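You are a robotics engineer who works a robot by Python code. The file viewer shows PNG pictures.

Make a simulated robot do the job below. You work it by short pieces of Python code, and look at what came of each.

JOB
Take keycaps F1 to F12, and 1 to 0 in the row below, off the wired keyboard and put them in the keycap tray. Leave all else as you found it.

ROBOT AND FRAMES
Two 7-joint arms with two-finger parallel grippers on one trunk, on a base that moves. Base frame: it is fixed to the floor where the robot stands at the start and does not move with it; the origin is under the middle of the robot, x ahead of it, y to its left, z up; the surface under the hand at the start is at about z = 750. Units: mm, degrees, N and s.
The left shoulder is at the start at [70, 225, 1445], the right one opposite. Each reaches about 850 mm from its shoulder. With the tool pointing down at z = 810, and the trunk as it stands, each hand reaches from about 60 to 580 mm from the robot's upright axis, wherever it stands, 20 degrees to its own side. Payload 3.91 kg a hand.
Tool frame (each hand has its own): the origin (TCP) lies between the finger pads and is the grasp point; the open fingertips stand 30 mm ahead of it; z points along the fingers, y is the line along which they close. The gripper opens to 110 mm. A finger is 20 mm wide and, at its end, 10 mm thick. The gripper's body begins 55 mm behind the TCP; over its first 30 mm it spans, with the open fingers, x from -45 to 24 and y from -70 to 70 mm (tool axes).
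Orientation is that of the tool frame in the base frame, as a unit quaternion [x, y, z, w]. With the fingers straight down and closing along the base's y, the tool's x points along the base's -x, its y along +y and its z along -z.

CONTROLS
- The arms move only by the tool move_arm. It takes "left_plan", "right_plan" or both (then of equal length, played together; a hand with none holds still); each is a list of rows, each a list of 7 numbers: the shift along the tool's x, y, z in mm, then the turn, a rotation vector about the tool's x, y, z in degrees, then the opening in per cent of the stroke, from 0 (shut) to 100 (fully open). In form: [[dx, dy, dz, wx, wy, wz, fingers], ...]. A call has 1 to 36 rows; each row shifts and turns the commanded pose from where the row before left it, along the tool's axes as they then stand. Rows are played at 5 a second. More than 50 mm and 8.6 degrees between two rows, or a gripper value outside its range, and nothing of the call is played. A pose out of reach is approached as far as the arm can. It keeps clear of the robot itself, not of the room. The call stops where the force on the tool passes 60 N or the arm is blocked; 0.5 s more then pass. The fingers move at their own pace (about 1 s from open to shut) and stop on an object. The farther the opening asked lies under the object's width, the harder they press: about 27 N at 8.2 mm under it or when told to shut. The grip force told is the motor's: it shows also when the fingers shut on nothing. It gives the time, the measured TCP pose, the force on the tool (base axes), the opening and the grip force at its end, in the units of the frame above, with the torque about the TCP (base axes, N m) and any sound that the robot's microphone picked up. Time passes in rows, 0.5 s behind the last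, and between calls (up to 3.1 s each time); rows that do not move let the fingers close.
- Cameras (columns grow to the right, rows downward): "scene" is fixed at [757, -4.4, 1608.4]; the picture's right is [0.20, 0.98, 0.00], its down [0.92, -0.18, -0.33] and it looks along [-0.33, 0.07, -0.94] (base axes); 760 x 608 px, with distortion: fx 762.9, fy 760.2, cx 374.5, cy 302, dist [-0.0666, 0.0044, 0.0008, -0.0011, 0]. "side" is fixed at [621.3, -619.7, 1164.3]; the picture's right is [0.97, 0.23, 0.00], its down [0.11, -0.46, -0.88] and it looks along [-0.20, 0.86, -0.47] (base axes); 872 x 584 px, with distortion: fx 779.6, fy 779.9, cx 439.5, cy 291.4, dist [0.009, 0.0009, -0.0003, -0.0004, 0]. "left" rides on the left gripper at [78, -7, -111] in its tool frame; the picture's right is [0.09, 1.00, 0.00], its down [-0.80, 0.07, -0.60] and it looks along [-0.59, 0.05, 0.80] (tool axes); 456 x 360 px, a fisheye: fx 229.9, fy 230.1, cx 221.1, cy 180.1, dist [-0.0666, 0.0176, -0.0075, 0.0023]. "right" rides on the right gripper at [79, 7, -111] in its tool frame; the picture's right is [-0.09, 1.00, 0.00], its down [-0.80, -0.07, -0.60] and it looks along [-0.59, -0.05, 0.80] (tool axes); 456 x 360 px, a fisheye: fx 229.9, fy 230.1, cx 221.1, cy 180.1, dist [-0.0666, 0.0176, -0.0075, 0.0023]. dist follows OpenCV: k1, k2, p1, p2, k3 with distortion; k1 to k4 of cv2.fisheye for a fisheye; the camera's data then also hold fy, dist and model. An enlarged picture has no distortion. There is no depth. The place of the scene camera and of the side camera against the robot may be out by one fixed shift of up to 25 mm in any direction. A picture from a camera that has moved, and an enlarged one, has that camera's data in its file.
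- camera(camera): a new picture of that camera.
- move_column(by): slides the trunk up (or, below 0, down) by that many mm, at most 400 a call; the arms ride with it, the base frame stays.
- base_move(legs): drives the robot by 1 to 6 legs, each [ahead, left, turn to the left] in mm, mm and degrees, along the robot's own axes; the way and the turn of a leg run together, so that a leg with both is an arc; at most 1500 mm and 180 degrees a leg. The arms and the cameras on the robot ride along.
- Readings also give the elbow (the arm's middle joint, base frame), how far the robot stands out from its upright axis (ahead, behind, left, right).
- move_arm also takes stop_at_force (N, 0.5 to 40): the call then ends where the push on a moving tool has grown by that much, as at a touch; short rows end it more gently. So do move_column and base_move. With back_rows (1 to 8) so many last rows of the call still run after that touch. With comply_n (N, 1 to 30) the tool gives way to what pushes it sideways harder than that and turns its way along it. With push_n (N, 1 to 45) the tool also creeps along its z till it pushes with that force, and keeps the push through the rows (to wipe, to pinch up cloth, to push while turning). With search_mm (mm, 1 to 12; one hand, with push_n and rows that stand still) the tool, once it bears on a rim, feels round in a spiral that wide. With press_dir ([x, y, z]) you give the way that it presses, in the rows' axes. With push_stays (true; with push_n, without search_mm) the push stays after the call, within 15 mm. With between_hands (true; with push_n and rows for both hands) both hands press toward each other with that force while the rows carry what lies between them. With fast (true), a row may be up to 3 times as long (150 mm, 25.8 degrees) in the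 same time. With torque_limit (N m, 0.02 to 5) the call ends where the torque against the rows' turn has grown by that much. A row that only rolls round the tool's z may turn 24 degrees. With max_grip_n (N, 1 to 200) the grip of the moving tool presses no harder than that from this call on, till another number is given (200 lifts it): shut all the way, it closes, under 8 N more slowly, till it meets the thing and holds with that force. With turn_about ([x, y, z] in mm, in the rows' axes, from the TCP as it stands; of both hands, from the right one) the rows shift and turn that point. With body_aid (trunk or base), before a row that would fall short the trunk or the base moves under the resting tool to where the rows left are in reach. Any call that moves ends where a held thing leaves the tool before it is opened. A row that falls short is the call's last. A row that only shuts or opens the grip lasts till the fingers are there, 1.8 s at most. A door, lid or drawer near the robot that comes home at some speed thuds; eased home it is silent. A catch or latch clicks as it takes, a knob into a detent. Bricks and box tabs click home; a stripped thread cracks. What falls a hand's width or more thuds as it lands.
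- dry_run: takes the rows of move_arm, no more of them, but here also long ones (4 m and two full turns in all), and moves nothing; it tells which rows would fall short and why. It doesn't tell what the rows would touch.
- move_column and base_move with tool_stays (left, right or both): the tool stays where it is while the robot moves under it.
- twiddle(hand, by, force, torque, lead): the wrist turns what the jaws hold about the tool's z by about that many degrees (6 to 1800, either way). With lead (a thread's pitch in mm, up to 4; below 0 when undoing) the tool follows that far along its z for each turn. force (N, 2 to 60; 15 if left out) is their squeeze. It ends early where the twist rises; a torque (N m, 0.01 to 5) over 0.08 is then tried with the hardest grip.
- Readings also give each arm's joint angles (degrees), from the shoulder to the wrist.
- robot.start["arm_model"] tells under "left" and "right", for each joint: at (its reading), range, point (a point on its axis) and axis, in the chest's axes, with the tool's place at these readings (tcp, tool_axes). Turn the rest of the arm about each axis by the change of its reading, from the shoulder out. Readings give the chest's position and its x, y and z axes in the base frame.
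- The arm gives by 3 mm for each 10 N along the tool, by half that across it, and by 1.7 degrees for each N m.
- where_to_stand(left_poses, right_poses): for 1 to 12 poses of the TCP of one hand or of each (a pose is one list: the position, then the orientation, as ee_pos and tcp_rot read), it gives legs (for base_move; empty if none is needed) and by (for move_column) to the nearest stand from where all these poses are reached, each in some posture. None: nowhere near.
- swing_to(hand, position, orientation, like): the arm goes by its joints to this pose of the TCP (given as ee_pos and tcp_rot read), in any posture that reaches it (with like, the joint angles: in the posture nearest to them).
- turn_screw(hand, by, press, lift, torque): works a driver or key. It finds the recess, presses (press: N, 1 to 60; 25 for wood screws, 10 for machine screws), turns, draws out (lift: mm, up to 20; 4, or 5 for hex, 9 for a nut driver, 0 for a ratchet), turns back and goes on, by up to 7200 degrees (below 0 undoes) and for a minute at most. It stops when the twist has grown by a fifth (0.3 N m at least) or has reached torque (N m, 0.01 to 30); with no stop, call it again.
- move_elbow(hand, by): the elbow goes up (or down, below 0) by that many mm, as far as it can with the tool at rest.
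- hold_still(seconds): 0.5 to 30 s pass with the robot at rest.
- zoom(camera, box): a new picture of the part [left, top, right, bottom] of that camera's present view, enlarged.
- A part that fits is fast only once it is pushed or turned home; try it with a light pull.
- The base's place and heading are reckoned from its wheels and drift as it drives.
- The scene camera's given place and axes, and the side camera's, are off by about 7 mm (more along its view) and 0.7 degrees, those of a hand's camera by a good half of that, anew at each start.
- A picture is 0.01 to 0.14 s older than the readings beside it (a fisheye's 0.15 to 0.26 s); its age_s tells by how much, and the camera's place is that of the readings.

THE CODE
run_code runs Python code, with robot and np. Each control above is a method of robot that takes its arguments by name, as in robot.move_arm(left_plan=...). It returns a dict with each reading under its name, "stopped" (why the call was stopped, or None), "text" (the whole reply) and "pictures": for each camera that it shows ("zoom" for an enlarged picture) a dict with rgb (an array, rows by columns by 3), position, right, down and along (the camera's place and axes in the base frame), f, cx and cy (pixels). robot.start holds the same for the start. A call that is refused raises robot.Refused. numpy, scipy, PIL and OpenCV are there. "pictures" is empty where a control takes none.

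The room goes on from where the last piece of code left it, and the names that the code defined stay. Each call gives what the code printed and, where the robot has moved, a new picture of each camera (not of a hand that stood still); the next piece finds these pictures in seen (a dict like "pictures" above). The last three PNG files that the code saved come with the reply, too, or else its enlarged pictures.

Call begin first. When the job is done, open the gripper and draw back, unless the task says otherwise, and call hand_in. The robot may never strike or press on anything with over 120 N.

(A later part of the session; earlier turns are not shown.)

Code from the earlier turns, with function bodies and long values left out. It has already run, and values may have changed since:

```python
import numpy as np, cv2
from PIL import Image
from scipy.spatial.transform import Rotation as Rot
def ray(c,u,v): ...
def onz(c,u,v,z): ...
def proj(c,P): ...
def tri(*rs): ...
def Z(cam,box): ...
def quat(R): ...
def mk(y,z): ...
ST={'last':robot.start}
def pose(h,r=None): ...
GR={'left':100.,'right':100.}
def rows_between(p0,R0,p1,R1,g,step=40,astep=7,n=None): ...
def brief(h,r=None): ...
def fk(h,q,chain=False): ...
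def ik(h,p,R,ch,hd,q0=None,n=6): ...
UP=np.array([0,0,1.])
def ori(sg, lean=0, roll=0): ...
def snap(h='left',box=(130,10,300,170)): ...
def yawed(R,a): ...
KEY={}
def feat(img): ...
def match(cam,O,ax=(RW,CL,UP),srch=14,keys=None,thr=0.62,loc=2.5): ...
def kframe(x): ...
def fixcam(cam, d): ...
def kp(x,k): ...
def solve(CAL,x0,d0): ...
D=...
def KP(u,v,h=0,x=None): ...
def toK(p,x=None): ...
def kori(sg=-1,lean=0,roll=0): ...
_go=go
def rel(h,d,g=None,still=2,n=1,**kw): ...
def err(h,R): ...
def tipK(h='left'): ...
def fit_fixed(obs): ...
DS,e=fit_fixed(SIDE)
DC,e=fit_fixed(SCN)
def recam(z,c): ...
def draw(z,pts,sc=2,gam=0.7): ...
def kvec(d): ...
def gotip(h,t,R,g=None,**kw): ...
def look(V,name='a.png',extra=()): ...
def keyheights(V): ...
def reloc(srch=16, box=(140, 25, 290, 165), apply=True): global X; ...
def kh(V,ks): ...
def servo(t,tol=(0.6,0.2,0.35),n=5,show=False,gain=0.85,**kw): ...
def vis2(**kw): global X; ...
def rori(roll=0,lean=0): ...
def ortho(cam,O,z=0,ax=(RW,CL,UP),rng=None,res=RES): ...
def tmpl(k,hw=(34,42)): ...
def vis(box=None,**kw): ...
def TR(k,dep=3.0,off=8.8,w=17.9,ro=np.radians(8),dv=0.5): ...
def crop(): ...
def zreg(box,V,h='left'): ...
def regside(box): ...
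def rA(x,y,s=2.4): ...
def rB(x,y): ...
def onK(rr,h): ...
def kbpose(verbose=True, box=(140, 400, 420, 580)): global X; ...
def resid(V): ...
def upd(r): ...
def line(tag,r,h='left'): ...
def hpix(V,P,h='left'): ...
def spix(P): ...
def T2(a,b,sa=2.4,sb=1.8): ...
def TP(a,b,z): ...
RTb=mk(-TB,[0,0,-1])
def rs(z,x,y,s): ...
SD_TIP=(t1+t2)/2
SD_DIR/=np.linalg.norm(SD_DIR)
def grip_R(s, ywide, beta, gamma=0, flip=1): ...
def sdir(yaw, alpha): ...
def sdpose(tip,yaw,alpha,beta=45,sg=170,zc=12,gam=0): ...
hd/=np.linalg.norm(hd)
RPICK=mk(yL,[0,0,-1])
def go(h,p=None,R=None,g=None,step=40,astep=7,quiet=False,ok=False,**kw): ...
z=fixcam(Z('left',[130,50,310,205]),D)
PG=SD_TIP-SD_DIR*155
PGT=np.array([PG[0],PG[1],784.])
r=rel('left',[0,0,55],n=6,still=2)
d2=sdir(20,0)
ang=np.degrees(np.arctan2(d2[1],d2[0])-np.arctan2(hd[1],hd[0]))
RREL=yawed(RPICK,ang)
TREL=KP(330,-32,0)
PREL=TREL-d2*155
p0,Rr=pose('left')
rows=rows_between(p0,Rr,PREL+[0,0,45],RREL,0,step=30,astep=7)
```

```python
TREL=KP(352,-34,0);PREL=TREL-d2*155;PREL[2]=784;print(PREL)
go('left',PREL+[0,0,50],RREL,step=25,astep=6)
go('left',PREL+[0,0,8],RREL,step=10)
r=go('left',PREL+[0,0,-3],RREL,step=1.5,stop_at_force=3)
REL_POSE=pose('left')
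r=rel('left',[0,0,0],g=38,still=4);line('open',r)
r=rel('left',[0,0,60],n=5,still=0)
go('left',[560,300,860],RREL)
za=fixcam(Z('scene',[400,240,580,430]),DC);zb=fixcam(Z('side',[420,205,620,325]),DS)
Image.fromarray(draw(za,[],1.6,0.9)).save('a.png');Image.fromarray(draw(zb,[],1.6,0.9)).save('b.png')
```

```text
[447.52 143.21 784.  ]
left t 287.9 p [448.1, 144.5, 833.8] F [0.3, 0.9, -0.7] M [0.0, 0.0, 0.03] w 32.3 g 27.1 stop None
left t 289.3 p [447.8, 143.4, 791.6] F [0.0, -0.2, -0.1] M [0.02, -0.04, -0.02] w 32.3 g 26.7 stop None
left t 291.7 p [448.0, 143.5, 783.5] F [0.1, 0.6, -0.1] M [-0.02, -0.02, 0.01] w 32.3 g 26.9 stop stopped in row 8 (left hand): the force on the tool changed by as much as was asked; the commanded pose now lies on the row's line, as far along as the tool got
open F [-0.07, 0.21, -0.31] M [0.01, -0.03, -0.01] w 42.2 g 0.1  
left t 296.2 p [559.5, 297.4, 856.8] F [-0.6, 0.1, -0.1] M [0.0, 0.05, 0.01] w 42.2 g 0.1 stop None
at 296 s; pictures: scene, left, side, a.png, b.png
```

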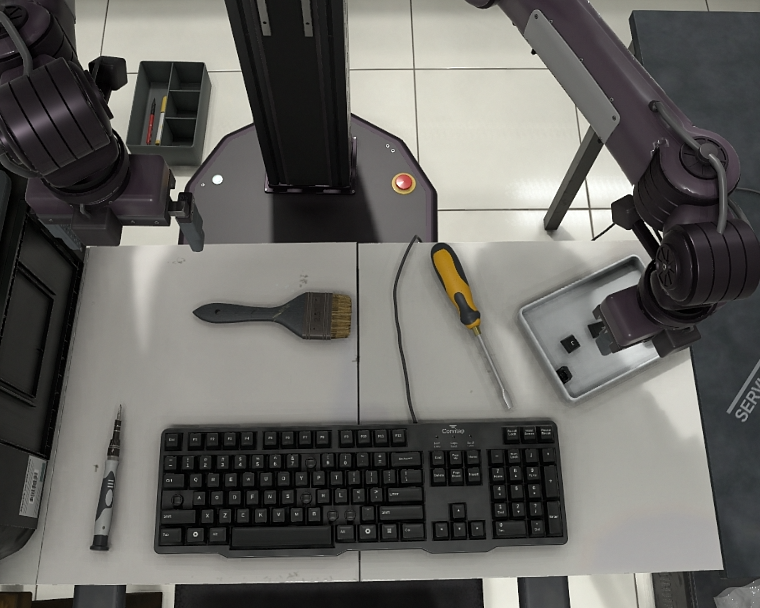

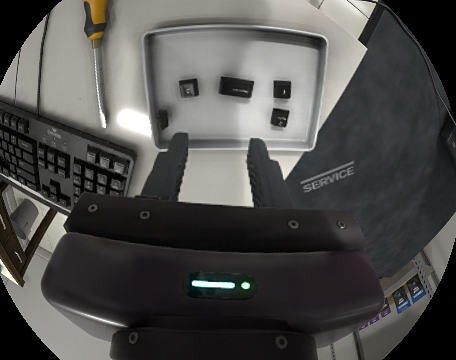

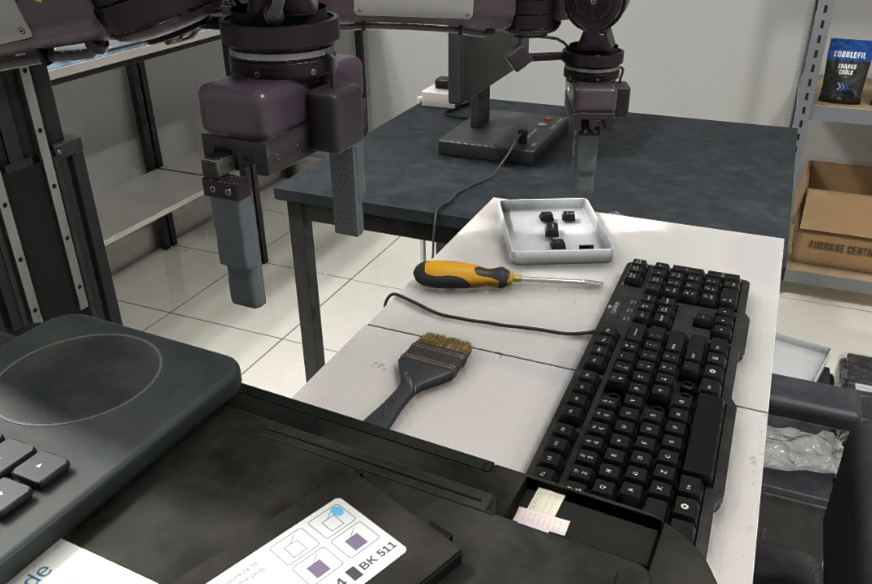

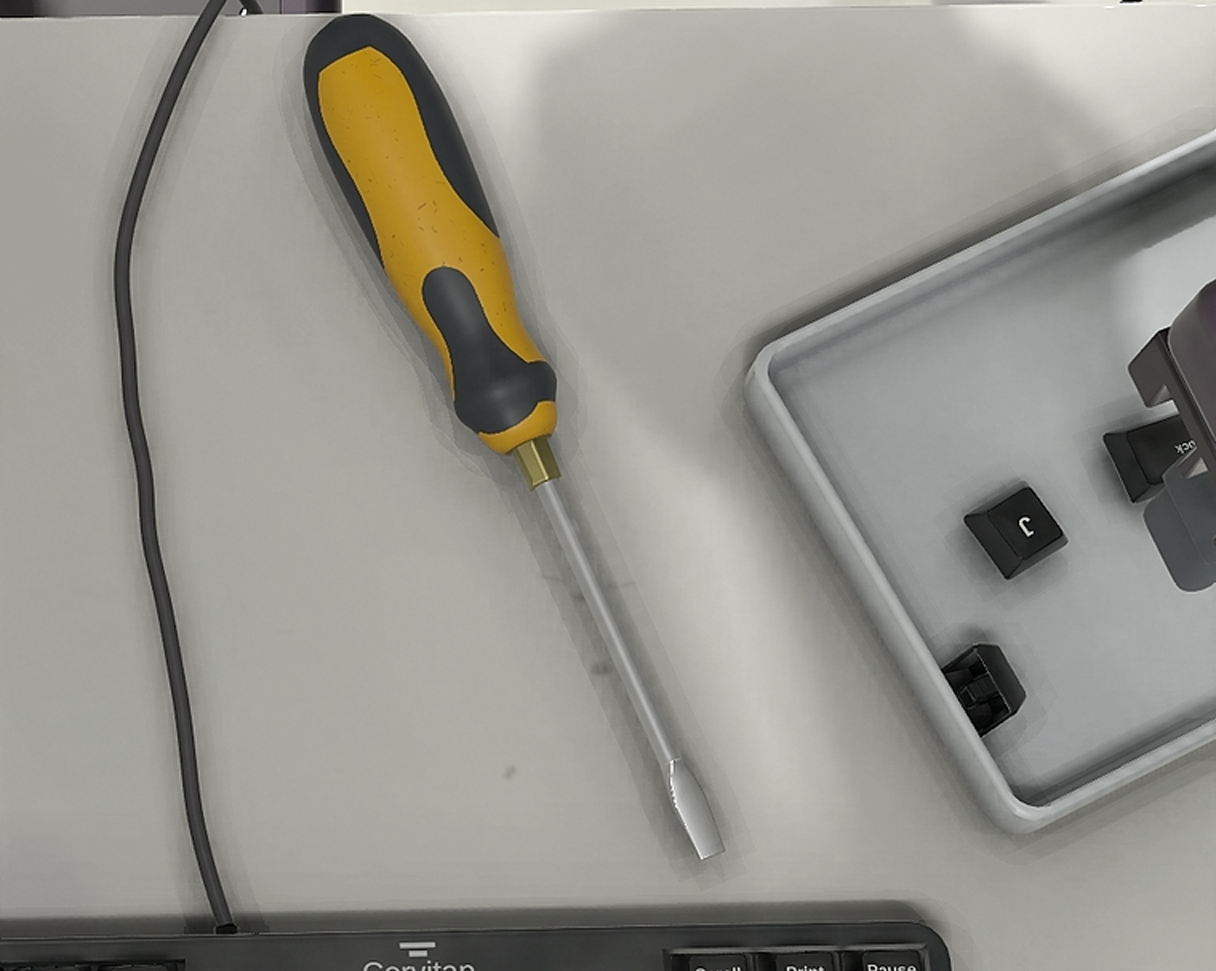

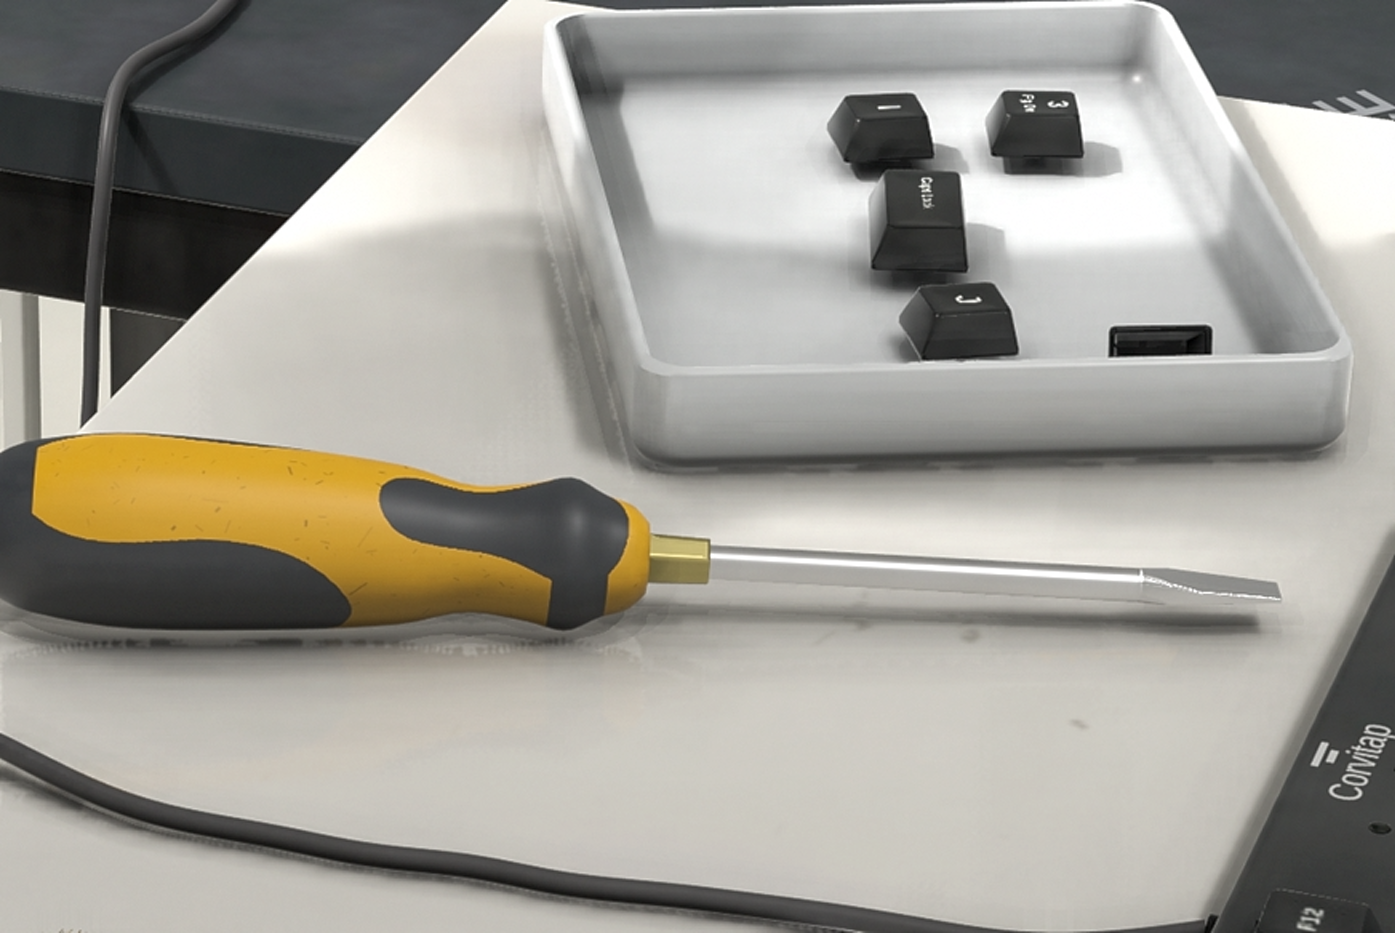

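```python
t1,e1=tri(rs(za,702,859,1.6),rs(zb,1281,601,1.6));t2,e2=tri(rs(za,724,851,1.6),rs(zb,1277,582,1.6));hx,e3=tri(rs(za,546,483,1.6),rs(zb,710,562,1.6))
print(t1,e1,t2,e2,hx,e3)
T2_=(t1+t2)/2;S2_=T2_-hx;S2_/=np.linalg.norm(S2_);print(T2_,S2_)
go('left',[560,330,900],RTb)
r=upd(robot.move_column(by=-55));brief('left');brief('right')
BETA=48
RG=grip_R(S2_,np.cross(UP,S2_),BETA,0,1);C=T2_-S2_*165;print(C)
# lowest finger corner 3 mm over the table
low=lambda R:min((R@np.array([x,0,30]))[2] for x in (-11,11))
zc=(C[2]+low(RG)-753.5)/(RG[2,2]);PGR=C-RG[:,2]*zc;print(zc,PGR,PGR[2]+low(RG))
p0,Rr=pose('right');PRE=PGR-RG[:,2]*50+[0,0,15]
rows=rows_between(p0,Rr,PRE,RG,42,step=40,astep=7)+rows_between(PRE,RG,PGR,RG,42,step=40)
print(robot.dry_run(right_plan=rows)['text'])
```

```text
[600.5  166.72 758.34] [0.03, 0.03] [599.66 171.82 759.09] [0.16, 0.16] [510.26 152.05 763.  ] [0.05, 0.05]
[600.08 169.27 758.71] [ 0.98  0.19 -0.05]
left t 299.5 p [561.4, 331.1, 903.1] F [-0.8, 0.0, -0.2] M [0.01, -0.03, 0.02] w 42.2 g 0.1 stop None
left t 300.7 p [560.2, 331.4, 847.6] F [0.4, 0.6, -0.2] M [-0.03, 0.0, 0.04] w 42.2 g 0.0 stop None
right t 300.7 p [400.6, -189.1, 907.5] F [0.0, 0.8, 0.1] M [0.03, 0.0, -0.04] w 110.1 g 0.0 stop None
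[438.21 138.23 766.44]
22.28910578149974 [424.34 135.57 783.68] 753.5
every row is in reach
at 301 s; pictures: scene, right, left, side
```

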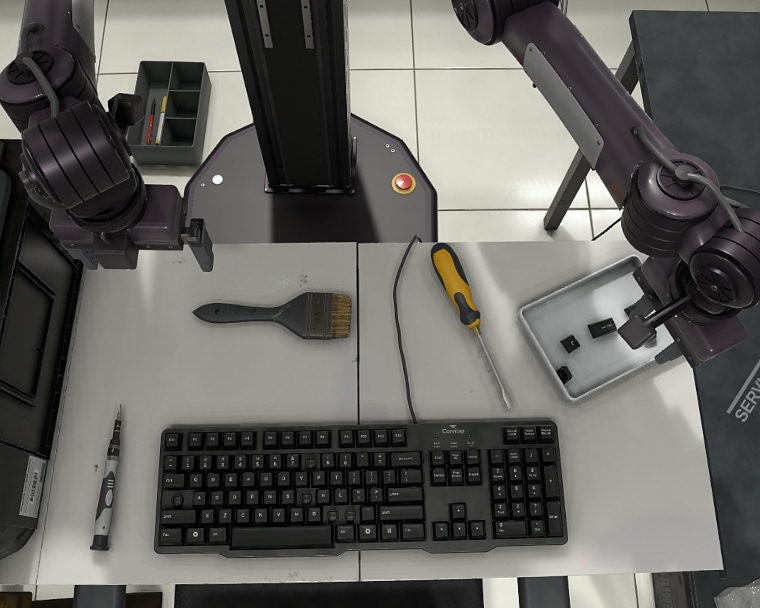

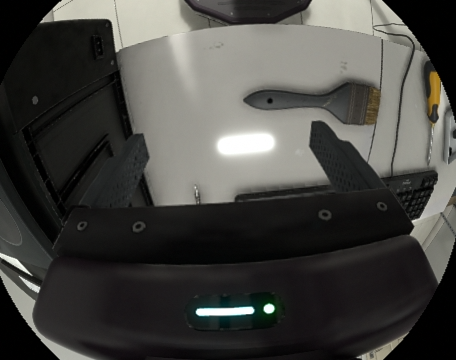

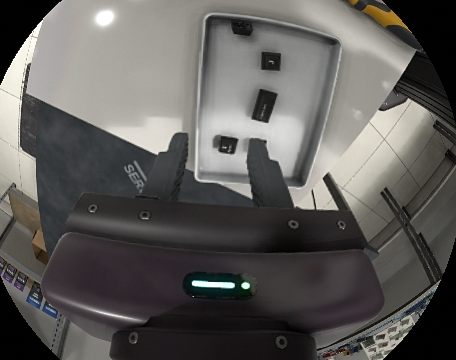

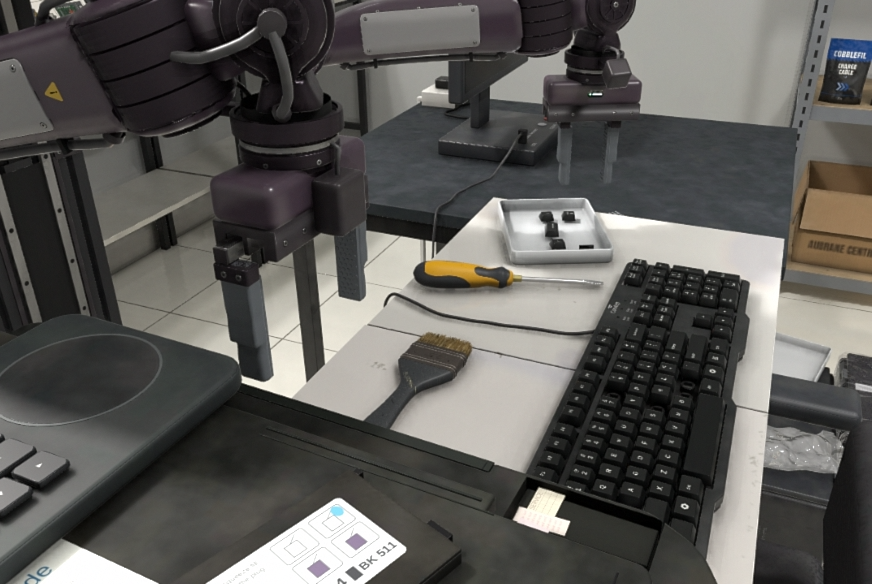

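```python
go('right',[410,-60,880],yawed(pose('right')[1],5),g=42)
go('right',PRE,RG,step=30);rel('right',[0,0,0],still=3);print(ST['last']['right_joint angles'],ST['last']['right_elbow'])
go('right',PGR-RG[:,2]*22+[0,0,6],RG,step=10,stop_at_force=5);rel('right',[0,0,0],still=3)
Image.fromarray(draw(Z('right',[130,50,310,205]),[],2,0.9)).save('a.png')
Image.fromarray(draw(Z('side',[370,190,570,325]),[],1.3,0.9)).save('b.png')
```

```text
right t 302.3 p [409.8, -57.9, 876.5] F [-0.4, 0.4, 0.4] M [-0.04, 0.02, 0.0] w 46.4 g 0.2 stop None
right t 304.3 p [393.7, 128.8, 839.0] F [-1.4, -0.2, 0.4] M [-0.01, 0.03, -0.01] w 46.4 g 0.1 stop None
[39.4, -4.3, -110.0, 86.8, 5.8, -76.7, 86.6] [281.1, -242.4, 1071.5]
right t 307.7 p [409.4, 133.2, 806.5] F [-0.4, 0.1, 0.5] M [-0.04, -0.01, -0.01] w 46.4 g 0.0 stop None
at 309 s; pictures: scene, right, side, a.png, b.png
```

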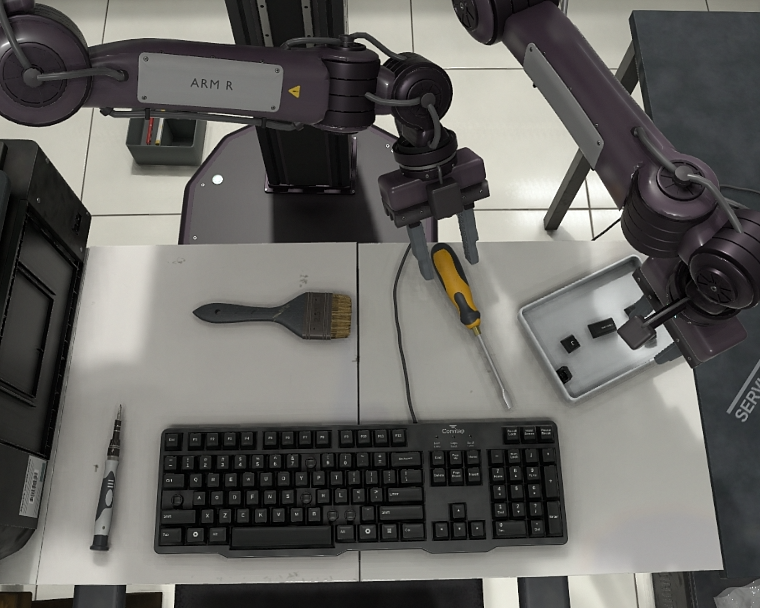

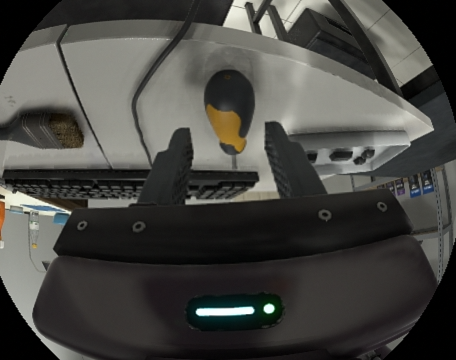

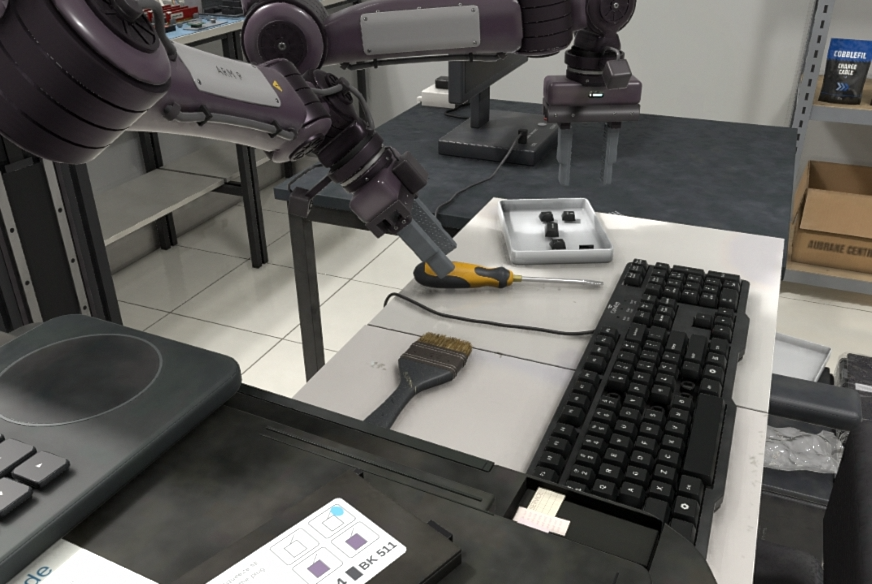

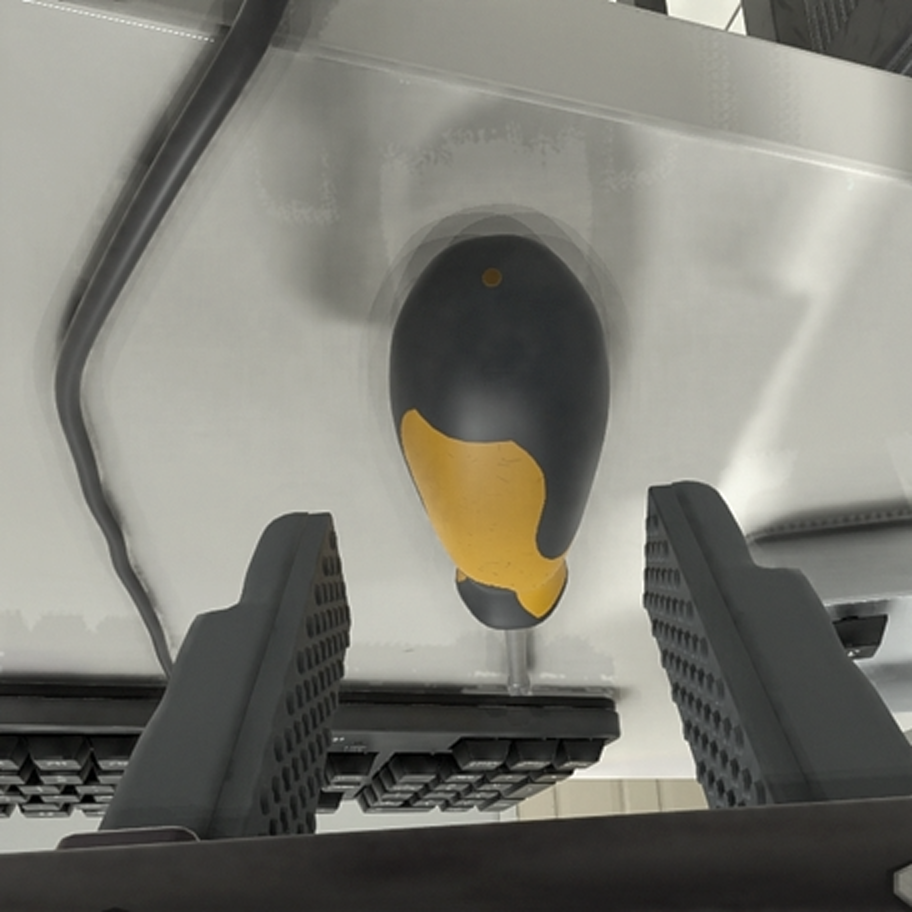

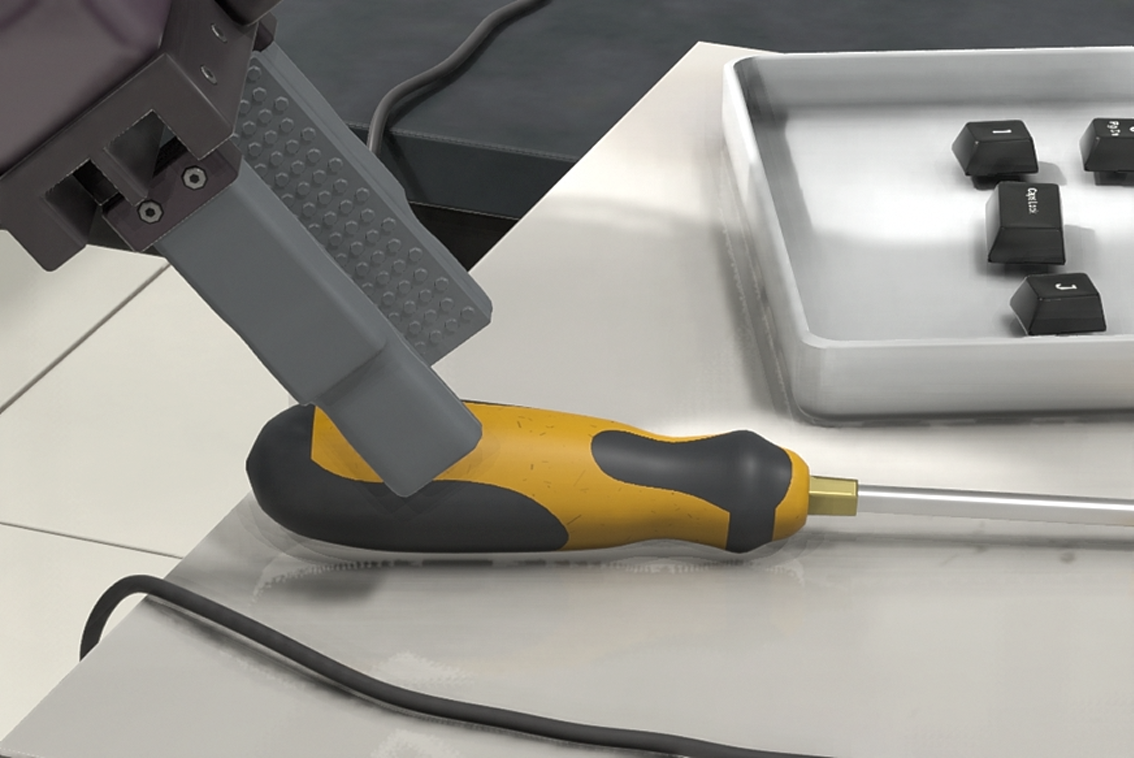

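```python
r=go('right',PGR+RG[:,1]*1.5+[0,0,-1.5],RG,step=3,stop_at_force=4)
GR['right']=0;r=upd(robot.move_arm(right_plan=[[0,0,0,0,0,0,0]],max_grip_n=200));line('grip',r,'right')
pg,Rg=pose('right');RGRIP=(pg.copy(),Rg.copy())
TIPT=Rg.T@(T2_-pg);ST_=Rg.T@S2_;print(TIPT,ST_)
r=rel('right',[0,0,45],n=5,still=2);line('lift',r,'right')
def sdR(yaw,alpha,twist=0):
    s=sdir(yaw,alpha);y=np.cross(UP,s);y/=np.linalg.norm(y)
    W=np.stack([s,y,np.cross(s,y)],1)
    W=Rot.from_rotvec(s*twist,degrees=True).as_matrix()@W
    yt=YT-ST_*(YT@ST_);yt/=np.linalg.norm(yt)
    return W@np.stack([ST_,yt,np.cross(ST_,yt)],1).T
YT=Rg.T@np.cross(UP,S2_)
def sdgo(t,yaw,alpha,twist=0,**kw):
    R=sdR(yaw,alpha,twist);return go('right',KP(*t)-R@TIPT,R,**kw)
sdgo([300,-40,30],15,12,step=25)
sdgo([KEY['F5'][0],-30,15],0,20,step=25);rel('right',[0,0,0],still=3)
print(ST['last']['right_joint angles'],ST['last']['right_elbow'])
def sdtipK():
    p,R=pose('right');return toK(p+R@TIPT)
print(sdtipK())
def cpix(P): return proj(fixcam(robot.start['pictures']['scene'],DC),P)[0]
def two(P,hw=48):
    c=cpix(P);a=fixcam(Z('scene',[c[0]-62,c[1]-50,c[0]+62,c[1]+50]),DC)
    c=spix(P);b=fixcam(Z('side',[c[0]-72,c[1]-48,c[0]+72,c[1]+48]),DS);return a,b
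za,zb=two(KP(KEY['F5'][0],-25,5));P=[KP(*sdtipK())]
Image.fromarray(draw(za,P,1.6,0.7)).save('a.png');Image.fromarray(draw(zb,P,1.6,0.7)).save('b.png')
```

```text
right t 311.1 p [424.2, 134.7, 783.1] F [-0.6, 0.5, -0.1] M [0.02, -0.01, 0.02] w 46.4 g 0.2 stop None
grip F [0.0, -0.07, 0.21] M [0.01, 0.02, -0.02] w 33.9 g 27.2  
[-121.98    0.47  133.42] [-0.74 -0.    0.67]
lift F [0.1, -0.28, -0.78] M [-0.01, -0.02, -0.03] w 33.9 g 27.2  
right t 314.9 p [412.0, 103.8, 858.8] F [0.4, -0.4, -0.7] M [0.03, 0.03, 0.0] w 33.9 g 27.4 stop None
right t 316.8 p [397.5, -70.1, 866.6] F [-0.4, -0.1, -0.3] M [-0.02, 0.02, -0.02] w 33.9 g 26.3 stop None
[14.3, 25.2, -70.7, 113.8, -4.4, -86.7, 74.8] [144.0, -371.8, 1038.3]
[ 80.8  -30.54  15.8 ]
at 318 s; pictures: scene, right, side, a.png, b.png
```

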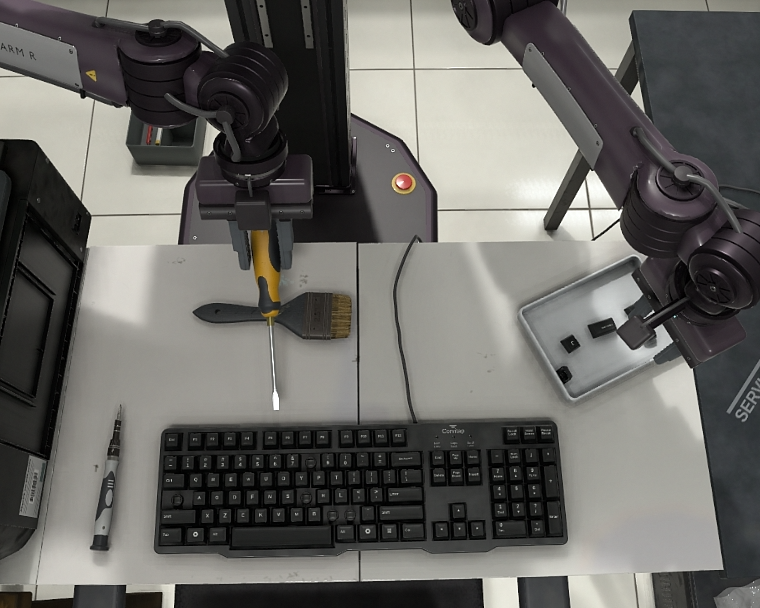

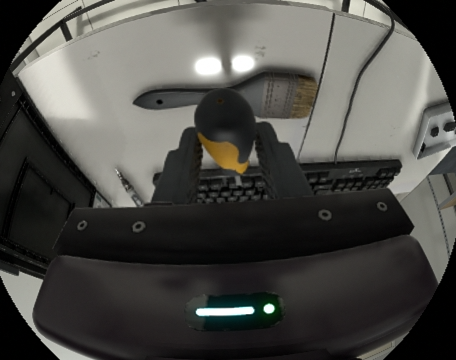

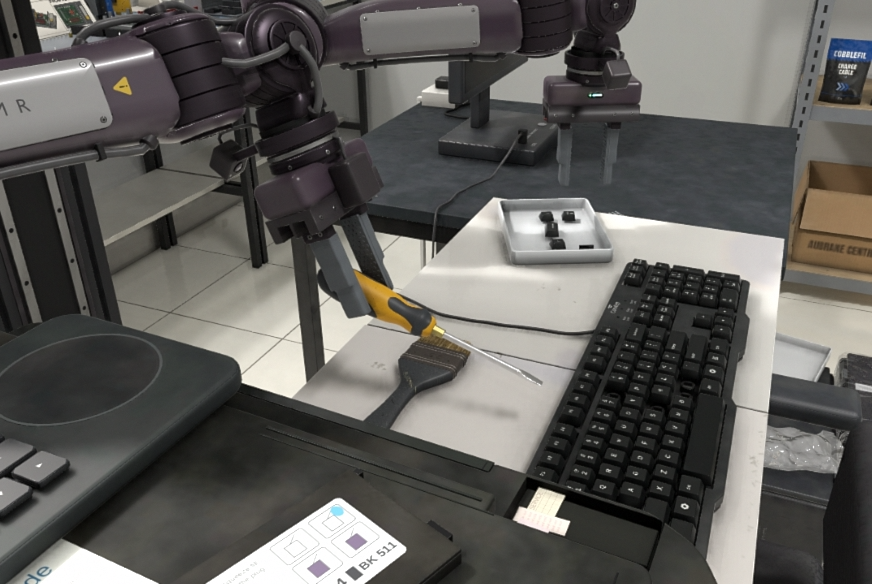

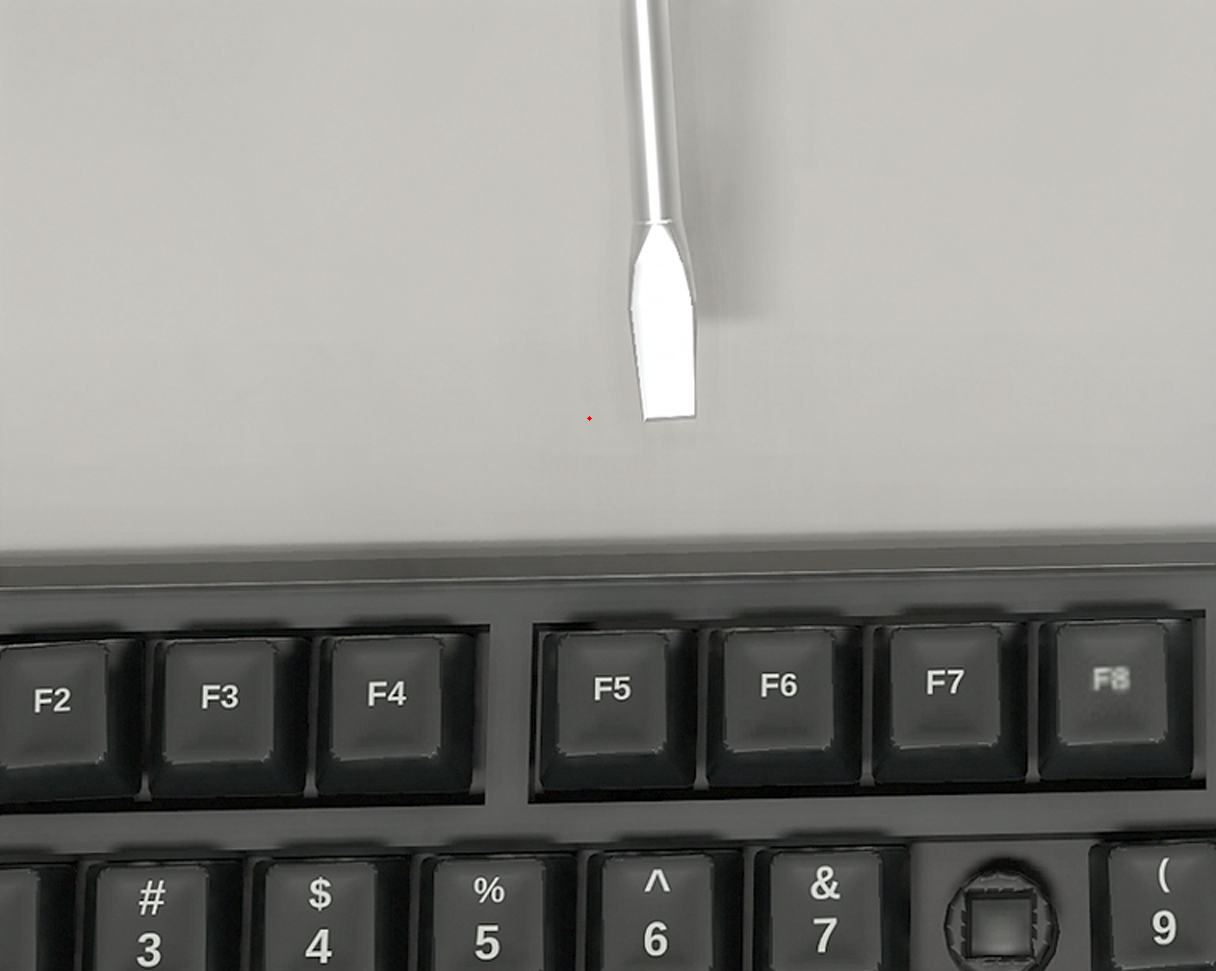

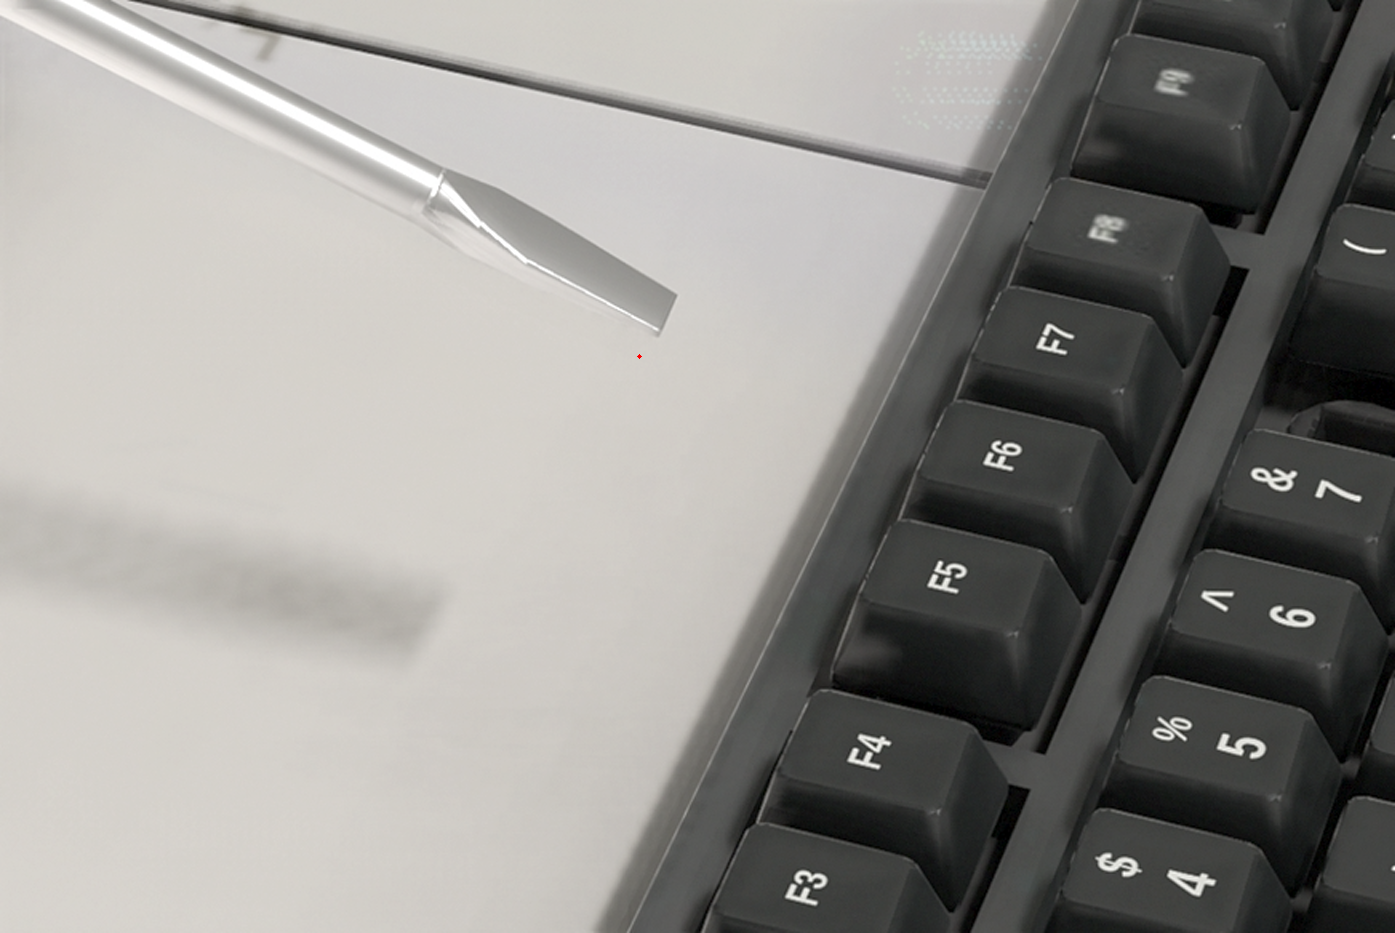

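```python
a1,e1=tri(rs(za,644,420,1.6),rs(zb,659,333,1.6));a2,e2=tri(rs(za,696,417,1.6),rs(zb,677,295,1.6));a3,e3=tri(rs(za,655,222,1.6),rs(zb,434,192,1.6))
print(toK(a1),e1,toK(a2),e2,toK(a3),e3)
p,R=pose('right');tip=(a1+a2)/2;old=TIPT.copy();TIPT=R.T@(tip-p);print(old,TIPT)
gp=old-ST_*175;ST_=TIPT-gp;ST_/=np.linalg.norm(ST_);YT=R.T@(a2-a1)/np.linalg.norm(a2-a1);print(ST_,YT)
u5=KEY['F5'][0]
sdgo([u5,-16,0],0,18,step=8);sdgo([u5,-14.5,-5],0,18,step=2);rel('right',[0,0,0],still=3);print(sdtipK())
za,zb=two(KP(u5,-10,-5));P=[KP(*sdtipK())]
Image.fromarray(draw(za,P,2,0.7)[300:900,400:1150]).save('a.png');Image.fromarray(draw(zb,P,2,0.7)[200:900,400:1300]).save('b.png')
```

```text
[ 86.73 -30.45  14.38] [0.02, 0.02] [ 92.59 -30.59  14.52] [0.01, 0.01] [ 88.52 -51.37  22.35] [0.11, 0.11]
[-121.98    0.47  133.42] [-121.51    9.35  134.6 ]
[-0.73  0.05  0.68] [ 0.01  1.   -0.04]
right t 318.8 p [408.7, -71.7, 846.0] F [0.2, 0.7, -1.2] M [0.0, -0.02, 0.01] w 33.9 g 26.6 stop None
right t 319.6 p [410.8, -70.6, 842.0] F [-0.1, 0.5, -0.1] M [0.01, 0.04, -0.02] w 33.9 g 26.4 stop None
[ 82.07 -14.38  -4.78]
at 321 s; pictures: scene, right, side, a.png, b.png
```

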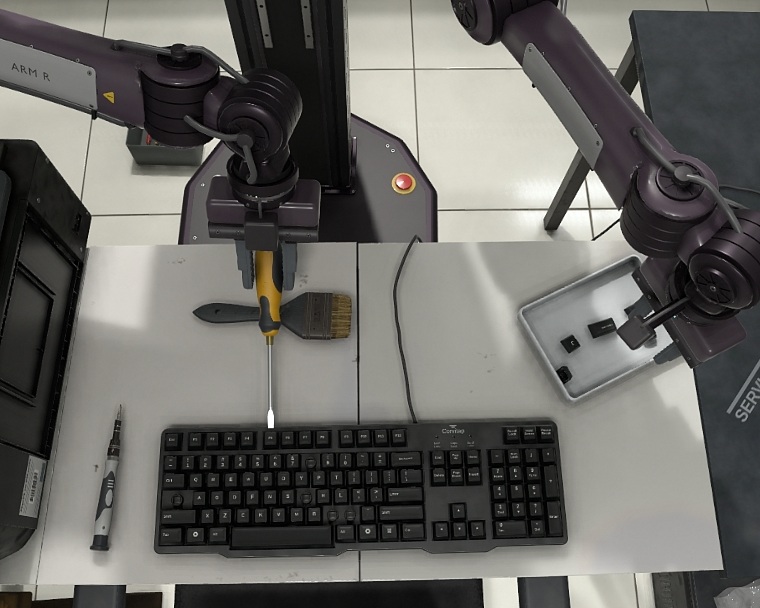

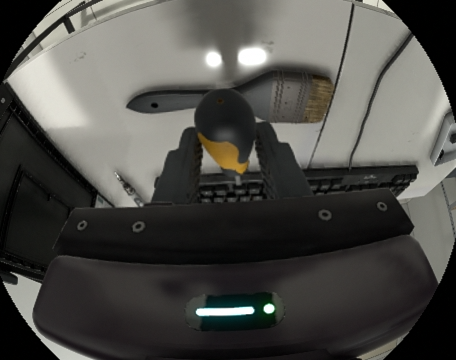

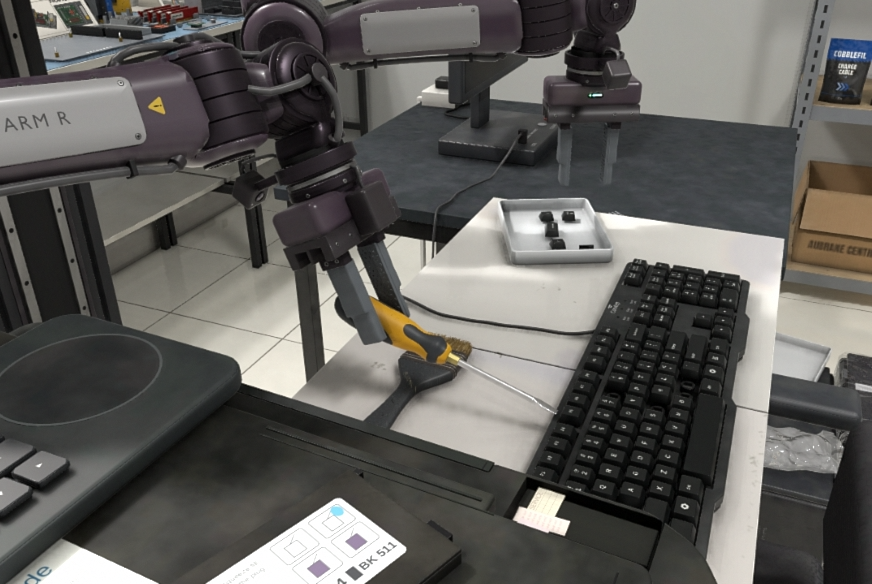

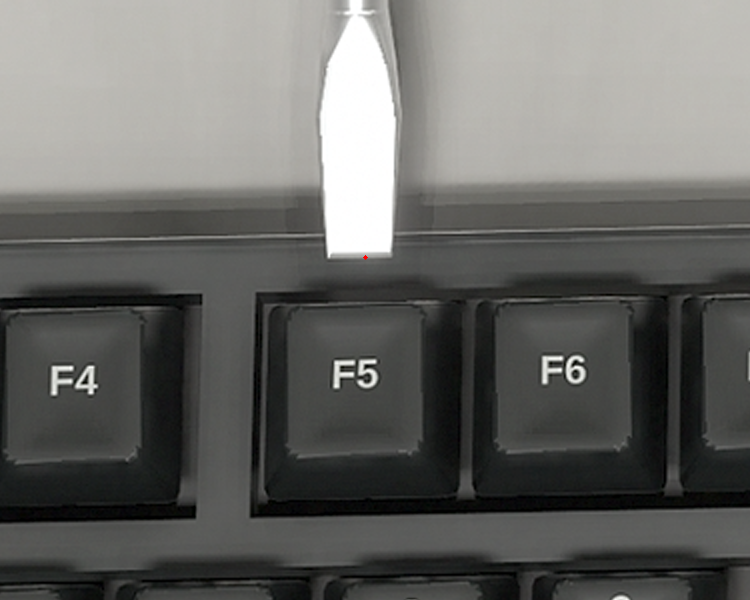

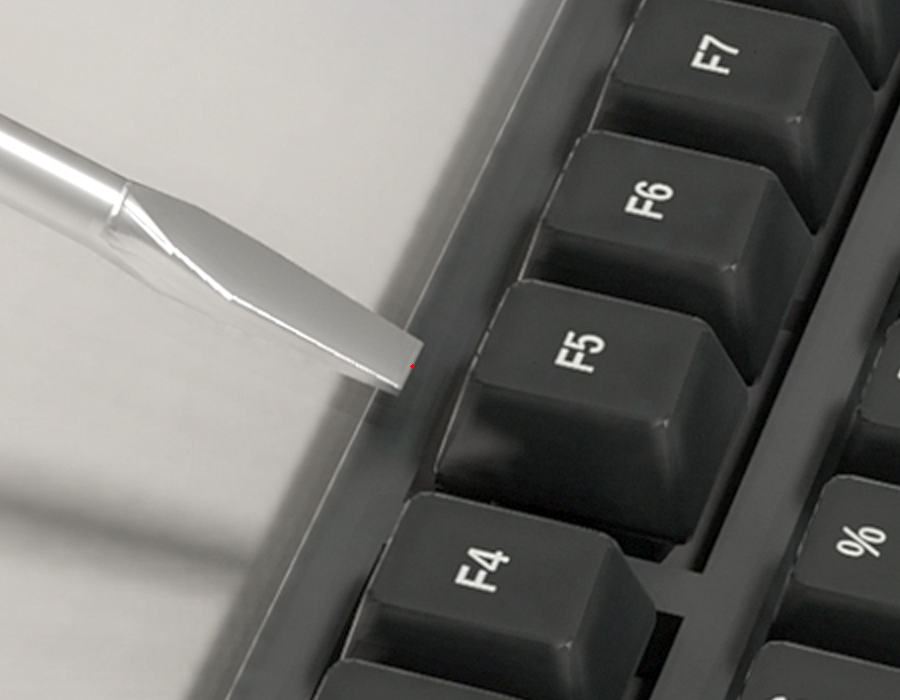

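```python
from scipy.ndimage import map_coordinates
def samp(cam,G,P):
    q=proj(cam,P.reshape(-1,3));return map_coordinates(G,[q[:,1],q[:,0]],order=1,mode='nearest').reshape(P.shape[:-1])
def tipvis(guess=None,show=False):
    p,R=pose('right');P0=p+R@TIPT if guess is None else KP(*guess)
    s=R@ST_;y=R@YT;y=y-s*(y@s);y/=np.linalg.norm(y);n=np.cross(s,y)
    if n[2]<0:n=-n
    za,zb=two(P0);Ga=cv2.cvtColor(za['rgb'],cv2.COLOR_RGB2GRAY).astype(np.float32);Gb=cv2.cvtColor(zb['rgb'],cv2.COLOR_RGB2GRAY).astype(np.float32)
    Ga=np.minimum(Ga,150);Gb=np.minimum(Gb,150)
    e=0.3;hw=2.95
    L=np.linspace(0.2,2.0,6)[:,None];Y=np.linspace(-2.4,2.4,10)[:,None]
    ins=np.vstack([Y*y-e*s,-L*s+(hw+0.06*L-e)*y,-L*s-(hw+0.06*L-e)*y]);outs=np.vstack([Y*y+e*s,-L*s+(hw+0.06*L+e)*y,-L*s-(hw+0.06*L+e)*y])
    g=np.arange(-3.5,3.51,0.1);A,B=np.meshgrid(g,g);C=P0+A.reshape(-1,1)*y+B.reshape(-1,1)*s
    dI=samp(za,Ga,C[:,None]+ins)-samp(za,Ga,C[:,None]+outs)
    sc=np.clip(dI,-20,70).mean(1)+0.02*dI.mean(1);P1=C[np.argmax(sc)];q1=sc.max()
    d=P1-za['position'];d/=-d[2]
    hs=np.arange(-4,4.01,0.05);C=P1+hs[:,None]*d
    L=np.linspace(0.2,2.6,10)[:,None]
    B0=-L*s+(hw+0.06*L)*y+0.08*L*n
    dI=samp(zb,Gb,C[:,None]+B0-0.25*n)-samp(zb,Gb,C[:,None]+B0+0.25*n)
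    sc=dI.mean(1);P2=C[np.argmax(sc)]
    t=toK(P2)
    if show: print('tip',t,'model',toK(p+R@TIPT),'q',round(float(q1)),round(float(sc.max())))
    ST['two']=(za,zb);return t,min(q1,sc.max())
def cropat(z,P,w,h,sc=1.5,gam=0.6,pts=()):
    c=proj(z,P)[0];im=draw(z,list(pts),sc,gam);im=cv2.copyMakeBorder(im,h,h,w,w,cv2.BORDER_CONSTANT)
    x,y=int(c[0]*sc)+w,int(c[1]*sc)+h;return im[y-h//2:y+h//2,x-w//2:x+w//2]
def duo(Pk,w=400,h=320):
    P=KP(*Pk);za,zb=two(P);return np.vstack([cropat(zb,P,w,h),cropat(za,P,w,h)])
def sheet(ims,name='a.png',cols=4):
    while len(ims)%cols: ims=ims+[ims[0]*0]
    Image.fromarray(np.vstack([np.hstack(ims[i:i+cols]) for i in range(0,len(ims),cols)])).save(name)
def rr(d,n=2,still=2,**kw): return rel('right',kvec(d),n=n,still=still,**kw)
t,q=tipvis(show=True);ims=[]
for i in range(3):
    r=rr([0,0,-1.2] if i else np.array([u5,-13.5,-6.2])-t);line('dn',r,'right');t,q=tipvis(show=True);ims.append(duo([u5,-6,-3]))
sheet(ims,cols=3)
```

```text
tip [ 81.51 -14.23  -4.51] model [ 82.07 -14.38  -4.78] q 72 54
dn F [-0.22, -0.01, -1.03] M [0.02, -0.05, -0.03] w 33.9 g 27.1  
tip [ 82.32 -12.82  -6.17] model [ 83.96 -13.29  -6.56] q 72 69
dn F [0.09, -0.17, -0.53] M [-0.01, 0.0, -0.03] w 33.9 g 27.1  
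tip [ 82.11 -13.01  -7.2 ] model [ 82.73 -12.73  -7.93] q 72 67
dn F [0.16, 0.16, -0.24] M [-0.03, -0.08, 0.01] w 33.9 g 27.0  
tip [ 81.61 -13.49  -7.33] model [ 82.58 -14.79  -9.52] q 72 67
at 323 s; pictures: scene, right, side, a.png
```

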